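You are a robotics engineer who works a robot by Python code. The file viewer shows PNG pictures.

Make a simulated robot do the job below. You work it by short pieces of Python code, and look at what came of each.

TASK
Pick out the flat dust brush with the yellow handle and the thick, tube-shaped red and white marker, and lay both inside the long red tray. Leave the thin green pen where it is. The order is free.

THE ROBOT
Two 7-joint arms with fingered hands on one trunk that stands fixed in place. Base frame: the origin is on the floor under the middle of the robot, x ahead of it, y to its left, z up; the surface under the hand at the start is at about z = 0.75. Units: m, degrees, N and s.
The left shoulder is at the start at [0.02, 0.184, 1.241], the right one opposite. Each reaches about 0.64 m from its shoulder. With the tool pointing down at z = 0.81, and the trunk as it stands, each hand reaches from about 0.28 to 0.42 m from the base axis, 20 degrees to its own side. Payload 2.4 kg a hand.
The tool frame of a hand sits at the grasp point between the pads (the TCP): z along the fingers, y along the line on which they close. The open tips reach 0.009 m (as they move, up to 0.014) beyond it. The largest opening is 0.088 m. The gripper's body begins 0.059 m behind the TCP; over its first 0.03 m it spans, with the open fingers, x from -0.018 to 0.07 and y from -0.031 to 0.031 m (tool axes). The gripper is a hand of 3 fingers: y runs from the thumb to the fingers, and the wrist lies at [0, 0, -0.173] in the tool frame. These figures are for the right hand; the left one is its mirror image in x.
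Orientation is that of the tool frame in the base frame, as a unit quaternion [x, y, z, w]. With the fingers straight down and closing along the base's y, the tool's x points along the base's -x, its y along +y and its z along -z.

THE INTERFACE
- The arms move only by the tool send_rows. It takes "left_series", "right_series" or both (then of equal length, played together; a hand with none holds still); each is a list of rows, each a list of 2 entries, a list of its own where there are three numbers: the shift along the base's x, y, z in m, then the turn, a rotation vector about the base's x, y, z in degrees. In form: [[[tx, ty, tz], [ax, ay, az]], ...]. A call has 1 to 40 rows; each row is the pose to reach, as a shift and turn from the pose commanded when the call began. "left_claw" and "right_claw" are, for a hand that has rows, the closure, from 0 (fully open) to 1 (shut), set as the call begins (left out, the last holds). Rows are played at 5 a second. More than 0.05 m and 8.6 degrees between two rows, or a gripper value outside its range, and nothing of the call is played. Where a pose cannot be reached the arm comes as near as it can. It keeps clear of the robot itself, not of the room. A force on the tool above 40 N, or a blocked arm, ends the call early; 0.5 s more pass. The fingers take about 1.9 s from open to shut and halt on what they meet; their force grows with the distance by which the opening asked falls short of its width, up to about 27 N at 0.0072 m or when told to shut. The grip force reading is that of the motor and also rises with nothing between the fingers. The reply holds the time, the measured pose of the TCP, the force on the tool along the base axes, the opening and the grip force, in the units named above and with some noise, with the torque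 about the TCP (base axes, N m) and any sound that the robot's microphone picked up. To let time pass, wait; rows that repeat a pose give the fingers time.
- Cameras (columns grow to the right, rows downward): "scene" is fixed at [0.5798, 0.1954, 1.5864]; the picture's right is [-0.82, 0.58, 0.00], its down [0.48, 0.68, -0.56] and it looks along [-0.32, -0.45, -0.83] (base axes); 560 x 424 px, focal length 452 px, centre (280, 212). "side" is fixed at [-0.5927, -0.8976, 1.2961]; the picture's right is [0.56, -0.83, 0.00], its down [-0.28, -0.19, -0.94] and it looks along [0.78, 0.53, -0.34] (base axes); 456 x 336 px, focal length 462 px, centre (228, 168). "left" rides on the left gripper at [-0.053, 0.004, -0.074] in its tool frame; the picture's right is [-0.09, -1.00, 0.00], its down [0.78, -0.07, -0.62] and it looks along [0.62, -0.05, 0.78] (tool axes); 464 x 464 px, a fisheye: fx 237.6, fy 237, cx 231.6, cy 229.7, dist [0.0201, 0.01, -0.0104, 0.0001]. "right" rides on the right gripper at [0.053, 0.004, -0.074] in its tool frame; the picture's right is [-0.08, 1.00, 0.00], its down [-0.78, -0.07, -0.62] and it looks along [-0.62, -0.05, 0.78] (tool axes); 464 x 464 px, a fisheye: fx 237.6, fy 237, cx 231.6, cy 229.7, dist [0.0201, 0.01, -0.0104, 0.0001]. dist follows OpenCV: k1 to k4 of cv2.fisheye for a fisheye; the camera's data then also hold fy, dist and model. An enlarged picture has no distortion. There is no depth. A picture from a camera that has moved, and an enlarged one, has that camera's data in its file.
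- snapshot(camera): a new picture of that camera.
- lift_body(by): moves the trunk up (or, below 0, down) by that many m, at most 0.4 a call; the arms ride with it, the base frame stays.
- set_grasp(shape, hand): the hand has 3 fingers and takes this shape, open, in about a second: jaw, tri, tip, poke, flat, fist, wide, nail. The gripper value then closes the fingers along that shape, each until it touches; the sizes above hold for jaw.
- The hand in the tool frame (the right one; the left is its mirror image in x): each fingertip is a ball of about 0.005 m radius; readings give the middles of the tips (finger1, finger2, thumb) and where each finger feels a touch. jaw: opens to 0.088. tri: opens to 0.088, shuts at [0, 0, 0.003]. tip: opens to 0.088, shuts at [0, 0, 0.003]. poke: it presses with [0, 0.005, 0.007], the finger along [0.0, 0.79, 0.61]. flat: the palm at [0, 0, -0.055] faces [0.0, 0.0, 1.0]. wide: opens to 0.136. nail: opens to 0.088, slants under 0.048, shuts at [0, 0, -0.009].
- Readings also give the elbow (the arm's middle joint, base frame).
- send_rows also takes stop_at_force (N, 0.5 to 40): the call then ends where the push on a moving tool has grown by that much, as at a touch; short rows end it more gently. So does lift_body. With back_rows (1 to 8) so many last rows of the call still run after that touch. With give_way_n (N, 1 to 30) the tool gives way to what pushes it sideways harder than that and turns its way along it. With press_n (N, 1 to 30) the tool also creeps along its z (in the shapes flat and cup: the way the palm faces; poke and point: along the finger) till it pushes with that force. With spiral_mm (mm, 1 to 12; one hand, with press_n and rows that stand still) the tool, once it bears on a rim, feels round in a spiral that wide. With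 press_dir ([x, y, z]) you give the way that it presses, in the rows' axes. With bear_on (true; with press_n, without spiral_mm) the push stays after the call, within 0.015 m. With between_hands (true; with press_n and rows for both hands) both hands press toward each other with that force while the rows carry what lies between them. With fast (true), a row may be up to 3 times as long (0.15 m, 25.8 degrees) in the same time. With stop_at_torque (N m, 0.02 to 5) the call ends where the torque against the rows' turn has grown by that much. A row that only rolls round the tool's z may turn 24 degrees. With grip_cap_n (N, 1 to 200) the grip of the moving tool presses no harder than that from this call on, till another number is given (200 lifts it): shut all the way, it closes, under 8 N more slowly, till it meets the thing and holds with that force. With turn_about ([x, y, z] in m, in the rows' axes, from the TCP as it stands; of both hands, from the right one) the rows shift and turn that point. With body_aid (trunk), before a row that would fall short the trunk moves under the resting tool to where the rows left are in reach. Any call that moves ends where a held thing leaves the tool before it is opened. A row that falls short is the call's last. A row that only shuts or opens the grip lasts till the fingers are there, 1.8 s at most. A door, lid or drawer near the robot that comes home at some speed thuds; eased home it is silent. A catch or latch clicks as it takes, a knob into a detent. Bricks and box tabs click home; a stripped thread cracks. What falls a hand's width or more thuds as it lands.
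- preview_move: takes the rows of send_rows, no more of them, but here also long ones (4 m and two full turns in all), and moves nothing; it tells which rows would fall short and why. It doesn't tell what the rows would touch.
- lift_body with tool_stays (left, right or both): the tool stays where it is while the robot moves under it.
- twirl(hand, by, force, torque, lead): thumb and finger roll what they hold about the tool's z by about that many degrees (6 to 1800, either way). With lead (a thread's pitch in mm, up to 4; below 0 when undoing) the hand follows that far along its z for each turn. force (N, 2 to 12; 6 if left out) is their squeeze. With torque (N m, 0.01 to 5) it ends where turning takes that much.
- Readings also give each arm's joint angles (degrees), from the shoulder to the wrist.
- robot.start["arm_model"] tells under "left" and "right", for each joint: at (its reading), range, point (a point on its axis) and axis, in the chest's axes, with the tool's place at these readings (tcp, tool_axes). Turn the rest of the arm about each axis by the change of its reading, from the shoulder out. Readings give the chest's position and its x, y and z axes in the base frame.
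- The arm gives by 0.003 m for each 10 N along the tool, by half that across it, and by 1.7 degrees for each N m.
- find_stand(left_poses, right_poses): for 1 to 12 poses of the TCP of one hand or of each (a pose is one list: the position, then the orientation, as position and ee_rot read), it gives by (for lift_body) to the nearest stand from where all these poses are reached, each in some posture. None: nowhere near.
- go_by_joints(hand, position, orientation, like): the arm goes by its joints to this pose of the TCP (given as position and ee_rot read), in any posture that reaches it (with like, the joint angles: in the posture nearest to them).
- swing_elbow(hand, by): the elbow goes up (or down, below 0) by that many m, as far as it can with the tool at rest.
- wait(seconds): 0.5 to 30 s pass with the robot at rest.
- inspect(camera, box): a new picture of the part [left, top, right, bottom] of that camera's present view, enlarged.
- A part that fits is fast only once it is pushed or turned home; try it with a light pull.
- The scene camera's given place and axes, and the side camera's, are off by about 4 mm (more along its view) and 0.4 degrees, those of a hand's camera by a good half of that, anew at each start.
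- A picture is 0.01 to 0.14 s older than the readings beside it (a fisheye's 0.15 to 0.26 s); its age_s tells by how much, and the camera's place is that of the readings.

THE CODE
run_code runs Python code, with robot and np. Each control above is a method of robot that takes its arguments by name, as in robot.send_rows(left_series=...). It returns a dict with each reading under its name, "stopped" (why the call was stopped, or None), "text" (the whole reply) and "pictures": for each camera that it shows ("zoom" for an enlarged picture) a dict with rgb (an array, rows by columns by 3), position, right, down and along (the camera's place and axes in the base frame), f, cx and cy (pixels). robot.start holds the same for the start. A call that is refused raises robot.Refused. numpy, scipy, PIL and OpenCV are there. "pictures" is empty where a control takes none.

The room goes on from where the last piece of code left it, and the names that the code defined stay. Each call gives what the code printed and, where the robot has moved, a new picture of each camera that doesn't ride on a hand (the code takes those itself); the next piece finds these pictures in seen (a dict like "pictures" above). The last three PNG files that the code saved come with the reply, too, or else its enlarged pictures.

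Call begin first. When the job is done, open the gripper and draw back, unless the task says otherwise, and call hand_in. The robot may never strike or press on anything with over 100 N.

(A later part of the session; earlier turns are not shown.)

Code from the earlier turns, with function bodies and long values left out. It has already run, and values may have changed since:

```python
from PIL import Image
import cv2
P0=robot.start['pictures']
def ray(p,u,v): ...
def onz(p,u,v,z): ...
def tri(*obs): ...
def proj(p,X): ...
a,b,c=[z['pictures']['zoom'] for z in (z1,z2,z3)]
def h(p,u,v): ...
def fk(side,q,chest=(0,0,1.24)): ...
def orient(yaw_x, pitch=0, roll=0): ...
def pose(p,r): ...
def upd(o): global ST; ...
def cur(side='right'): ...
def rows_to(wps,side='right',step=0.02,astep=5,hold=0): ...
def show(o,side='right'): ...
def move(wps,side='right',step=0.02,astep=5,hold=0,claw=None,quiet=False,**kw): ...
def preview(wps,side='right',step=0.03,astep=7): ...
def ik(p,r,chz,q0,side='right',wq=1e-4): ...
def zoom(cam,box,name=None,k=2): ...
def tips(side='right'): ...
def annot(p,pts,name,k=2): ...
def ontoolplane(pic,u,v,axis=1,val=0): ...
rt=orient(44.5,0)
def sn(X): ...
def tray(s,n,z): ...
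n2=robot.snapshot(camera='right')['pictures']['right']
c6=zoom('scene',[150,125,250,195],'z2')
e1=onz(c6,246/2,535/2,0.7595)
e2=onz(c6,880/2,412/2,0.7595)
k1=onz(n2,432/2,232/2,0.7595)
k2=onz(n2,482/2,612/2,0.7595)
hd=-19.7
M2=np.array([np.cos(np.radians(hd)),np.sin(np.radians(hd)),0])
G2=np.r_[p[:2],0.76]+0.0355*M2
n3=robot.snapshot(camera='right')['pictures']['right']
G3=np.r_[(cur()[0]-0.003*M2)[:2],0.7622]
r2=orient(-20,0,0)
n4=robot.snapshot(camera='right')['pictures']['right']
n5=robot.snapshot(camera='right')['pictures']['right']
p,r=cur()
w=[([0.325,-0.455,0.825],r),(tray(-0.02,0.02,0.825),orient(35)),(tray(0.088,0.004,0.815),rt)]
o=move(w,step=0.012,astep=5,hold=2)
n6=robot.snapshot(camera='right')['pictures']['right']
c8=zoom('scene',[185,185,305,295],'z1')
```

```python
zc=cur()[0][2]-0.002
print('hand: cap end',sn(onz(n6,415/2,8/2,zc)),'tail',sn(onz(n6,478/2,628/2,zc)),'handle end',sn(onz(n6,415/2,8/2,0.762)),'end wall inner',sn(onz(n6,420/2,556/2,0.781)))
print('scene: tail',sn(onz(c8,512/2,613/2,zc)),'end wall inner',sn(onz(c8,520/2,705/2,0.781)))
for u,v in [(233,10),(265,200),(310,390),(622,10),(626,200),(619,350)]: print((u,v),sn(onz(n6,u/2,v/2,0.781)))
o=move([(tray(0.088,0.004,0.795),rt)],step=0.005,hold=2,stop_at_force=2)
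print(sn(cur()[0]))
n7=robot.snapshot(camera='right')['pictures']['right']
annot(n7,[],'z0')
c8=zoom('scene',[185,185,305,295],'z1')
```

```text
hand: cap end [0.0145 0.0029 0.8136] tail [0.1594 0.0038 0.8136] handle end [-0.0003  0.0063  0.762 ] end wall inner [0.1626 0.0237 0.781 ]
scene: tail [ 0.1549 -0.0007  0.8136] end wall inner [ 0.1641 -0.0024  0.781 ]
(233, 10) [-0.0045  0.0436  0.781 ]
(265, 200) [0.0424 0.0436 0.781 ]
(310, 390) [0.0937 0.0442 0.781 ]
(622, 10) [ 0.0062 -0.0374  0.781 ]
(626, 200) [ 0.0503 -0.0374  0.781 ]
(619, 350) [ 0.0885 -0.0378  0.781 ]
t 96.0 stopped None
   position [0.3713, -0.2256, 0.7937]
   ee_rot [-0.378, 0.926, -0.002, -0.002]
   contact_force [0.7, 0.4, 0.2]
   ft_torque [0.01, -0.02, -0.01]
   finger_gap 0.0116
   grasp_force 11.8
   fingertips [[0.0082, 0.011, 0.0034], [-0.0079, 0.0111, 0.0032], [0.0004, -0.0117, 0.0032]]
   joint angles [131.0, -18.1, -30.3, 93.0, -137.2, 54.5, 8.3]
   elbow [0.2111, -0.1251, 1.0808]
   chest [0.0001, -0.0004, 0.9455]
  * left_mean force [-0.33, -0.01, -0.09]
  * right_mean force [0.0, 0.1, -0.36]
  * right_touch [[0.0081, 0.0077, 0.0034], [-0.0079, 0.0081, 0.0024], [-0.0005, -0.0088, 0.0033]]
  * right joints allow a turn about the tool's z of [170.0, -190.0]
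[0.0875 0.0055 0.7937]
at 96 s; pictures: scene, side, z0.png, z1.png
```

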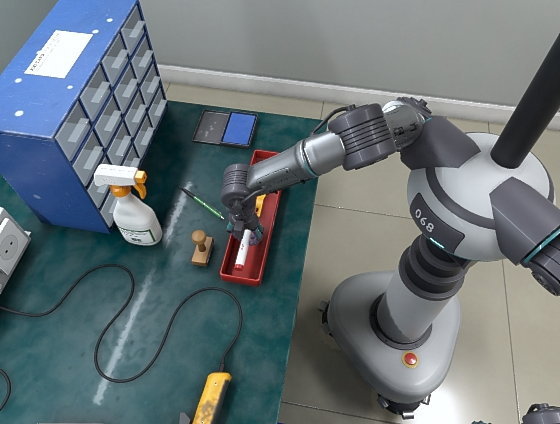

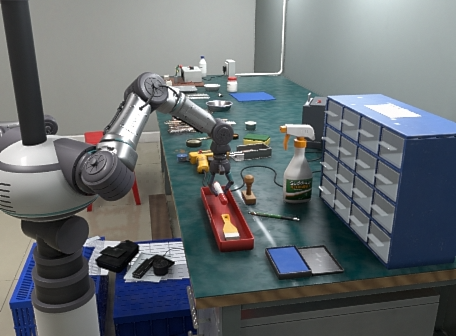

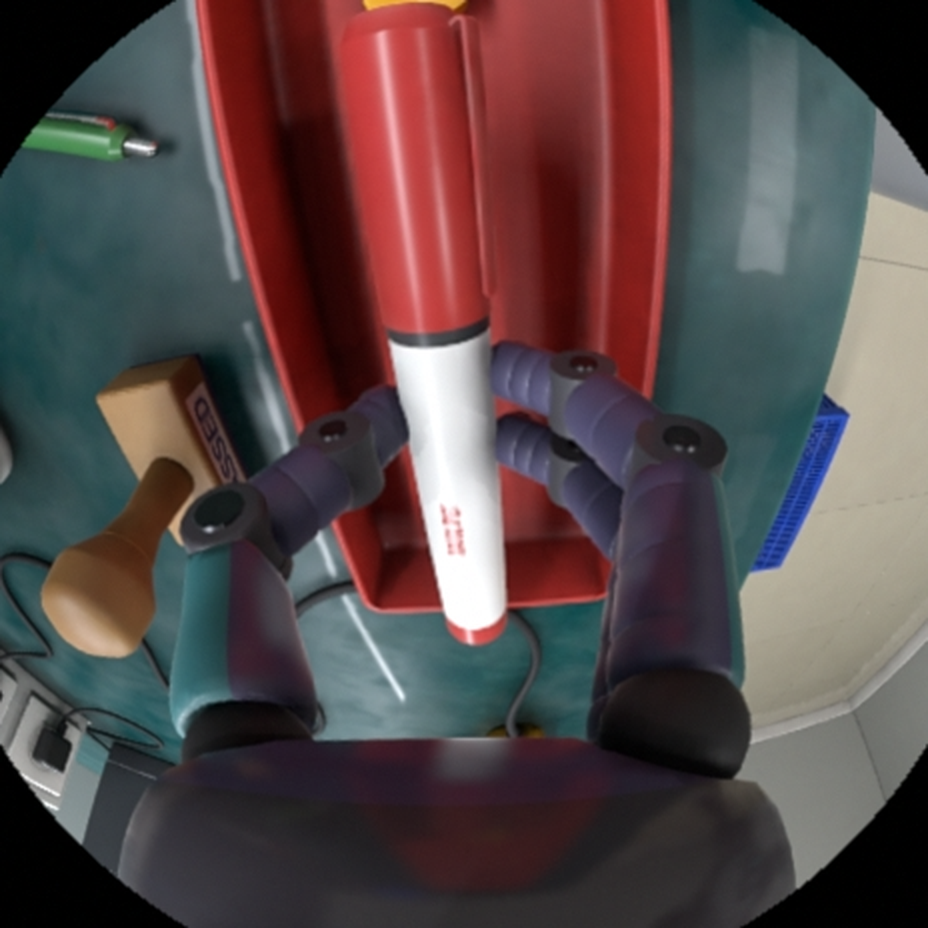

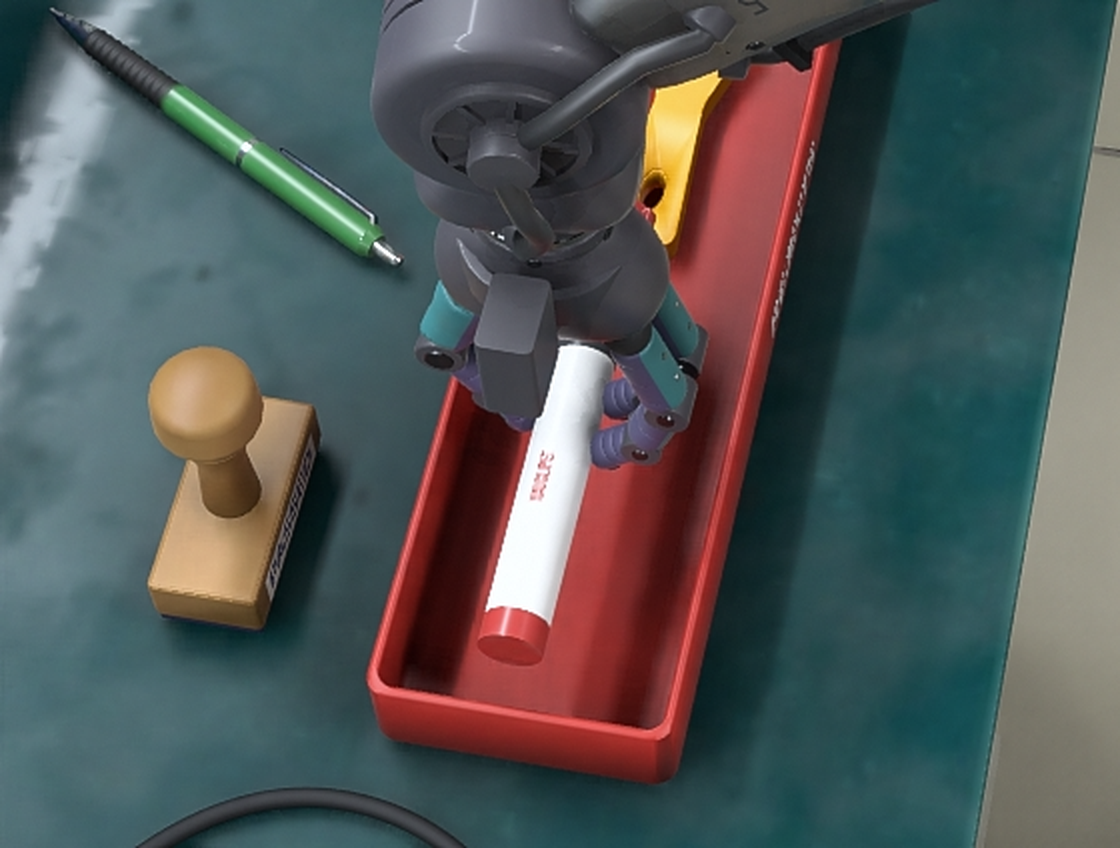

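```python
print('handle end (scene)',sn(onz(c8,668/2,244/2,0.762)),'tail (scene)',sn(onz(c8,511/2,648/2,cur()[0][2]-0.003)))
o=move([(tray(0.0895,0.0038,0.785),rt),(tray(0.0895,0.0038,0.763),rt)],step=0.002,hold=1,stop_at_force=2)
print(sn(cur()[0]))
n7=robot.snapshot(camera='right')['pictures']['right']
annot(n7,[],'z0')
c8=zoom('scene',[185,185,305,295],'z1')
s8=zoom('side',[180,165,280,240],'z2')
```

```text
handle end (scene) [ 0.0082 -0.0077  0.762 ] tail (scene) [0.1534 0.0017 0.7907]
t 100.1 stopped stopped in row 18 (right hand): the force on the tool changed by as much as was asked; the commanded pose now lies on the row's line, as far along as the tool got
   position [0.3713, -0.2227, 0.7664]
   ee_rot [-0.378, 0.926, 0.002, 0.001]
   contact_force [-0.1, 0.3, 0.3]
   ft_torque [0.0, 0.01, 0.03]
   finger_gap 0.012
   grasp_force 12.4
   fingertips [[0.0082, 0.011, 0.0034], [-0.0079, 0.0111, 0.0032], [0.0004, -0.0117, 0.0032]]
   joint angles [127.4, -16.6, -27.7, 93.6, -135.7, 48.9, 7.5]
   elbow [0.2203, -0.13, 1.0713]
   chest [0.0002, 0.0004, 0.9467]
  * right_touch [[0.008, 0.008, 0.0034], [-0.0087, 0.0087, 0.0032], [-0.0003, -0.0085, 0.0032]]
  * right joints allow a turn about the tool's z of [170.0, -200.0]
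  * stopped in row 18 (right hand) the force on the tool changed by as much as was asked; the commanded pose now lies on the row's line, as far along as the tool got
[0.0896 0.0035 0.7664]
at 100 s; pictures: scene, side, z0.png, z1.png, z2.png
```

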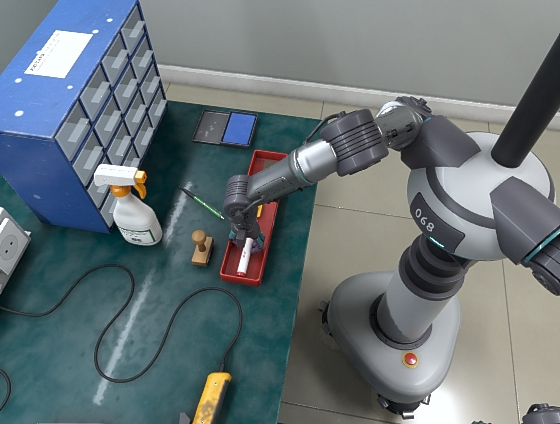

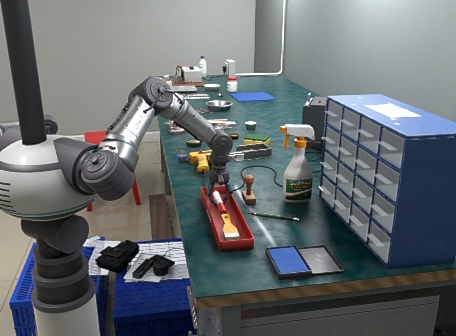

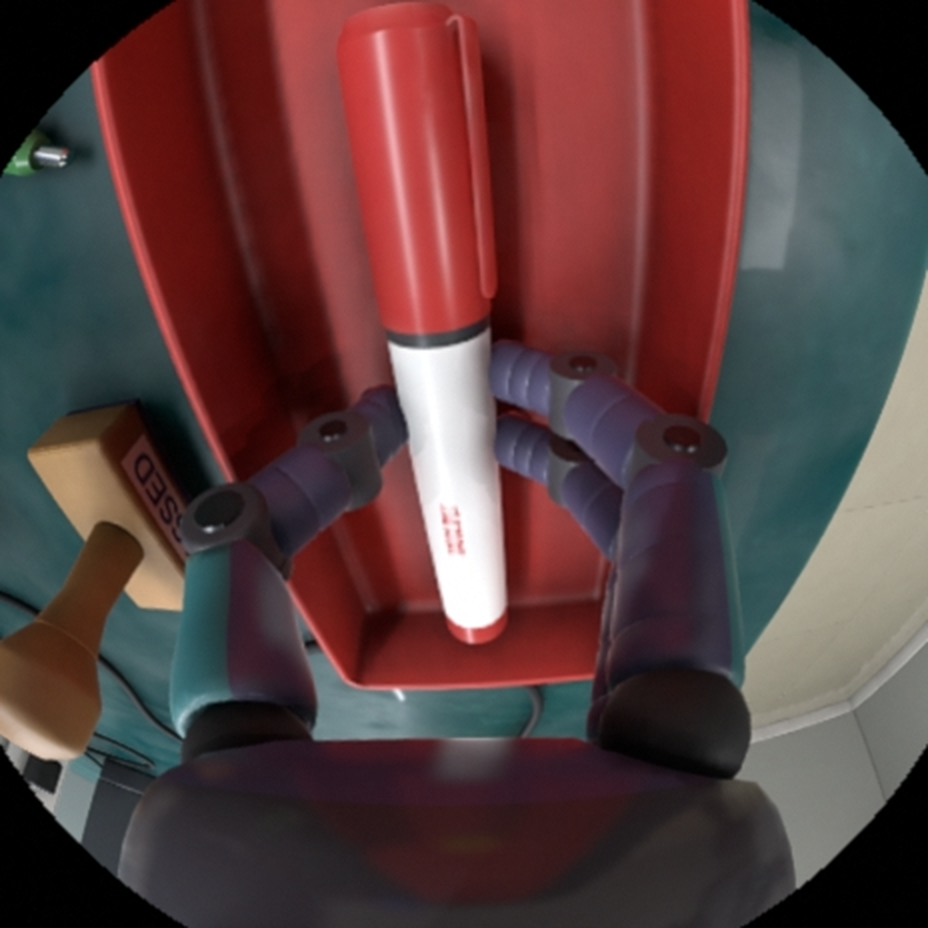

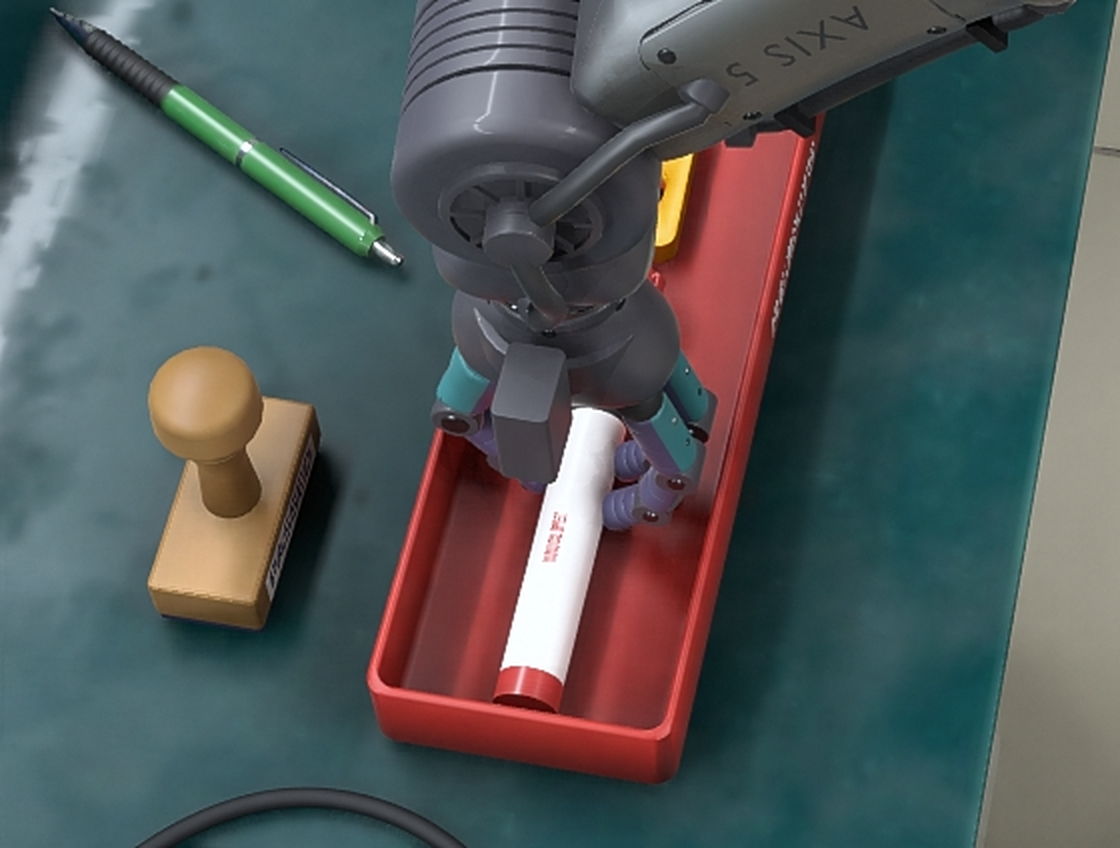

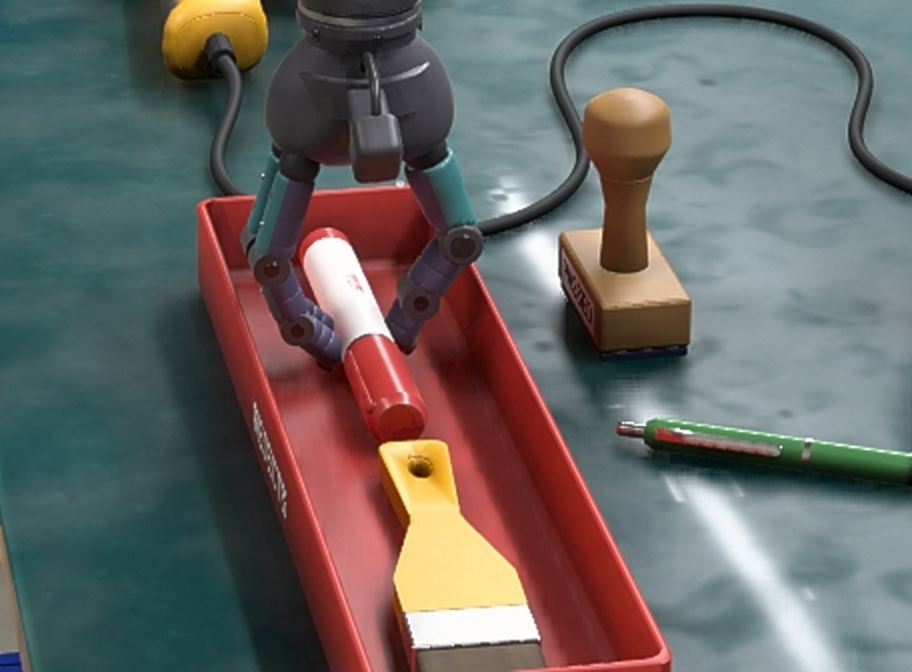

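```python
o=upd(robot.send_rows(right_series=[[[0,0,0],[0,0,0]]]*7,right_claw=0.71)); show(o)
p,r=cur()
o=move([(p+[0,0,0.025],r)],step=0.003,stop_at_force=4)
n8=robot.snapshot(camera='right')['pictures']['right']
annot(n8,[],'z0')
```

```text
t 102.7 stopped None
   position [0.3712, -0.2227, 0.7663]
   ee_rot [-0.378, 0.926, 0.002, 0.001]
   contact_force [-0.1, -0.2, -0.8]
   ft_torque [0.01, -0.01, 0.0]
   finger_gap 0.0248
   grasp_force 0.0
   fingertips [[0.008, 0.0179, 0.0043], [-0.0078, 0.0179, 0.0043], [-0.0004, -0.0194, 0.0035]]
   joint angles [127.4, -16.6, -27.7, 93.6, -135.7, 48.8, 7.5]
   elbow [0.2203, -0.13, 1.0713]
   chest [0.0002, 0.0004, 0.9467]
  * left_mean force [-0.04, 0.08, 0.03]
  * right_mean force [0.03, 0.04, 0.29]
  * right joints allow a turn about the tool's z of [170.0, -200.0]
t 104.9 stopped None
   position [0.3718, -0.2218, 0.79]
   ee_rot [-0.379, 0.925, 0.001, 0.001]
   contact_force [-0.2, 0.6, -0.2]
   ft_torque [-0.03, -0.02, 0.02]
   finger_gap 0.0248
   grasp_force 0.0
   fingertips [[0.008, 0.0179, 0.0043], [-0.0078, 0.0179, 0.0043], [-0.0004, -0.0194, 0.0035]]
   joint angles [130.8, -17.7, -29.1, 93.7, -137.0, 53.0, 8.2]
   elbow [0.2103, -0.1223, 1.0822]
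   chest [0.0002, 0.0004, 0.9467]
  * right joints allow a turn about the tool's z of [170.0, -200.0]
at 105 s; pictures: scene, side, z0.png
```

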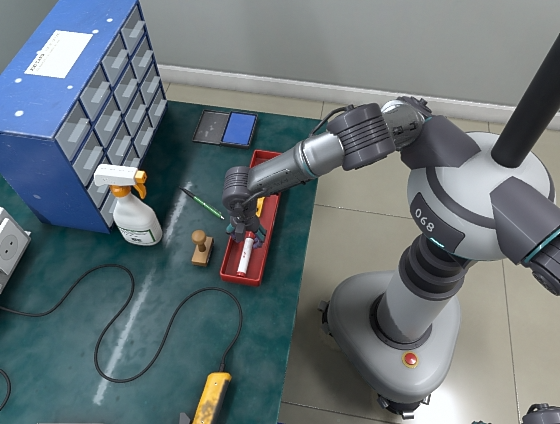

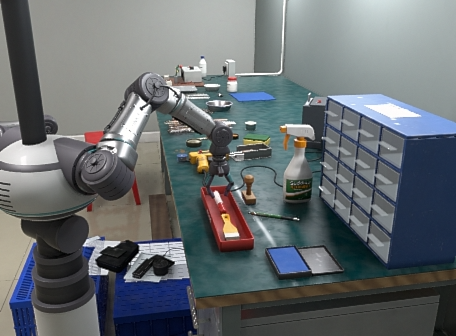

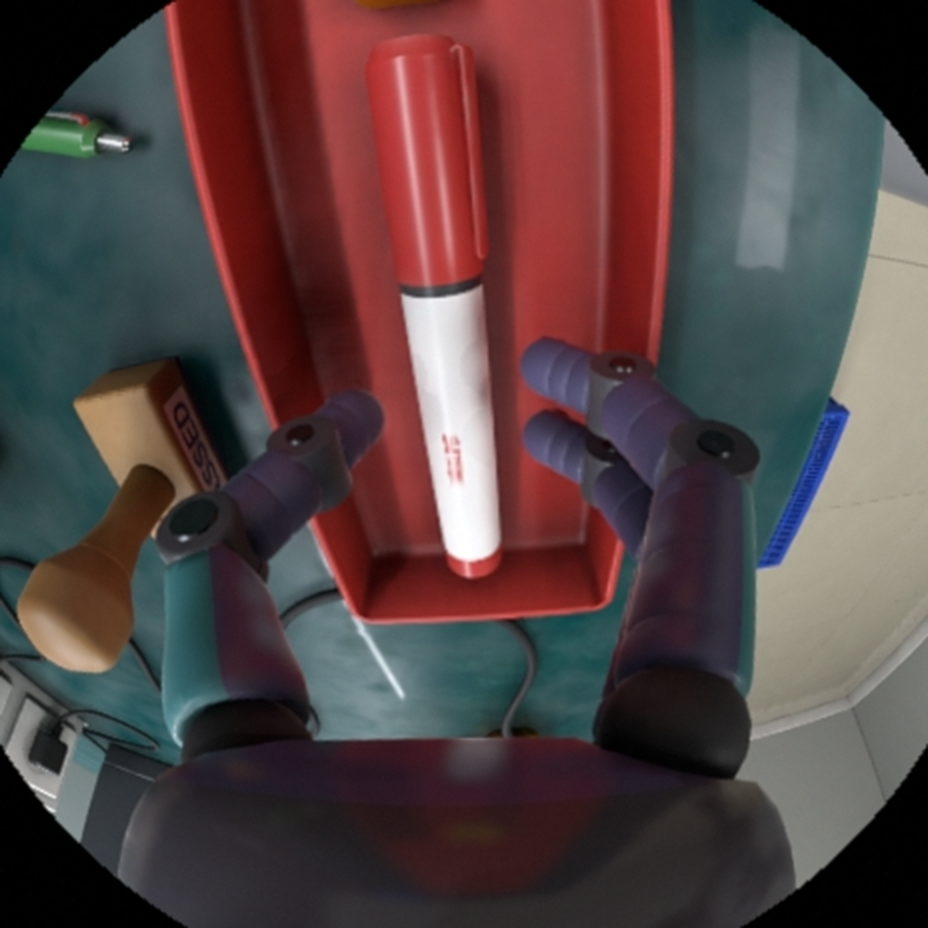

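```python
p,r=cur()
o=move([(p+[0,0,0.04],r)],step=0.012,quiet=True)
o=upd(robot.lift_body(by=0.25))
p,r=cur()
w=[([0.26,-0.36,1.03],orient(20)),([0.14,-0.44,1.0],orient(0))]
preview(w)
o=move(w,step=0.025,claw=0.0,hold=2)
o=upd(robot.wait(seconds=2))
fa=zoom('scene',[120,100,300,290],None); fb=zoom('side',[160,130,360,290],None)
Image.fromarray(np.hstack([a['rgb'],fa['rgb']])).save('z0.png')
Image.fromarray(np.hstack([c['rgb'],fb['rgb']])).save('z1.png')
sc=robot.snapshot(camera='scene')['pictures']['scene']; sd=robot.snapshot(camera='side')['pictures']['side']
df=np.abs(cv2.GaussianBlur(sc['rgb'],(0,0),1).astype(int)-cv2.GaussianBlur(P0['scene']['rgb'],(0,0),1).astype(int)).max(2)
df2=np.abs(cv2.GaussianBlur(sd['rgb'],(0,0),1).astype(int)-cv2.GaussianBlur(P0['side']['rgb'],(0,0),1).astype(int)).max(2)
im=np.zeros((424,560+456),np.uint8); im[:,:560]=np.clip(df*3,0,255); im[:336,560:]=np.clip(df2*3,0,255)
Image.fromarray(im).save('z2.png')
```

```text
every row is in reach
right fingertips at the last pose, as now bent (base frame): [[0.132, -0.421, 0.997], [0.148, -0.421, 0.997], [0.14, -0.458, 0.998]]
t 113.3 stopped None
   position [0.1398, -0.4407, 0.9996]
   ee_rot [-0.002, 1.0, -0.002, 0.0]
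   contact_force [0.2, -0.2, -0.1]
   ft_torque [0.02, -0.02, 0.0]
   finger_gap 0.0876
   grasp_force 0.0
   fingertips [[0.0083, 0.0489, 0.0036], [-0.0083, 0.0489, 0.0031], [0.0004, -0.0504, 0.0028]]
   joint angles [142.5, 25.6, -62.0, 118.0, -133.3, 31.0, -15.2]
   elbow [0.1561, -0.3086, 1.3501]
   chest [0.0003, 0.0, 1.1965]
  * left_mean force [-0.24, -0.01, -0.75]
  * right_mean force [-0.05, 0.0, -0.07]
  * right joints allow a turn about the tool's z of [210.0, -180.0]
at 115 s; pictures: scene, side, z0.png, z1.png, z2.png
```

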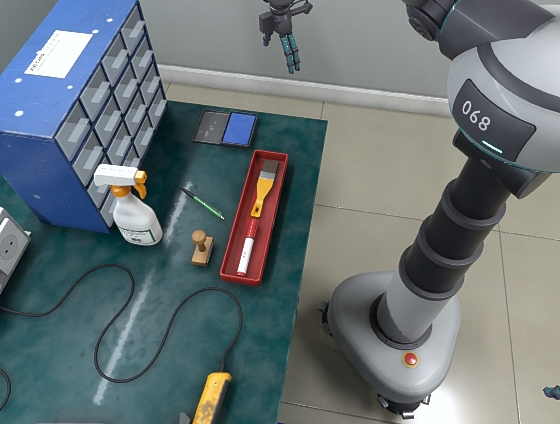

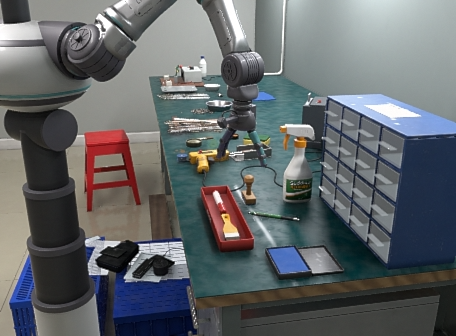

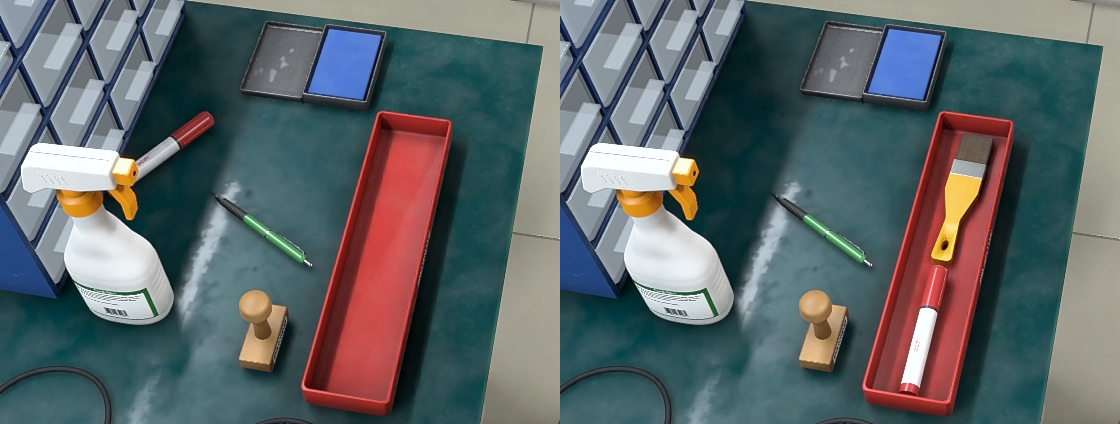

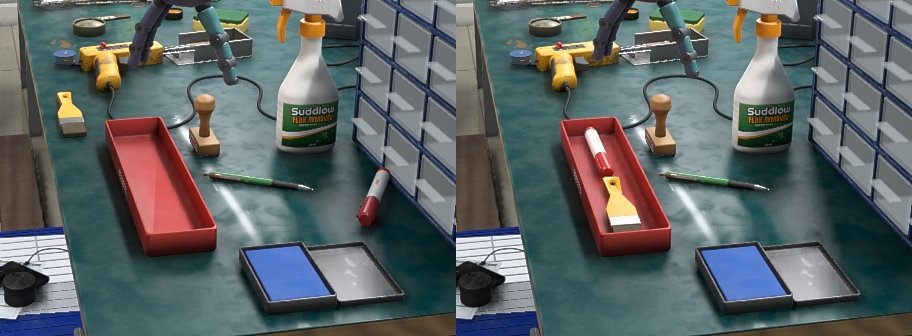

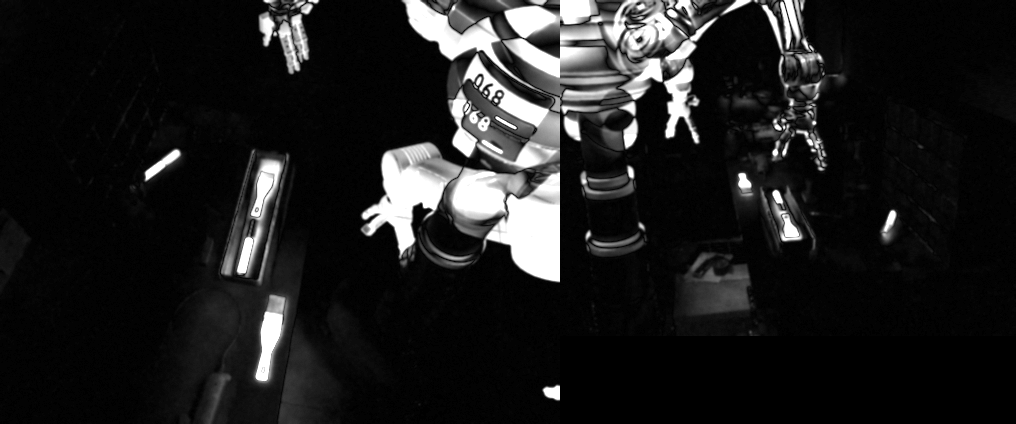

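Request:
hand_in()

```text
Handed in.
```

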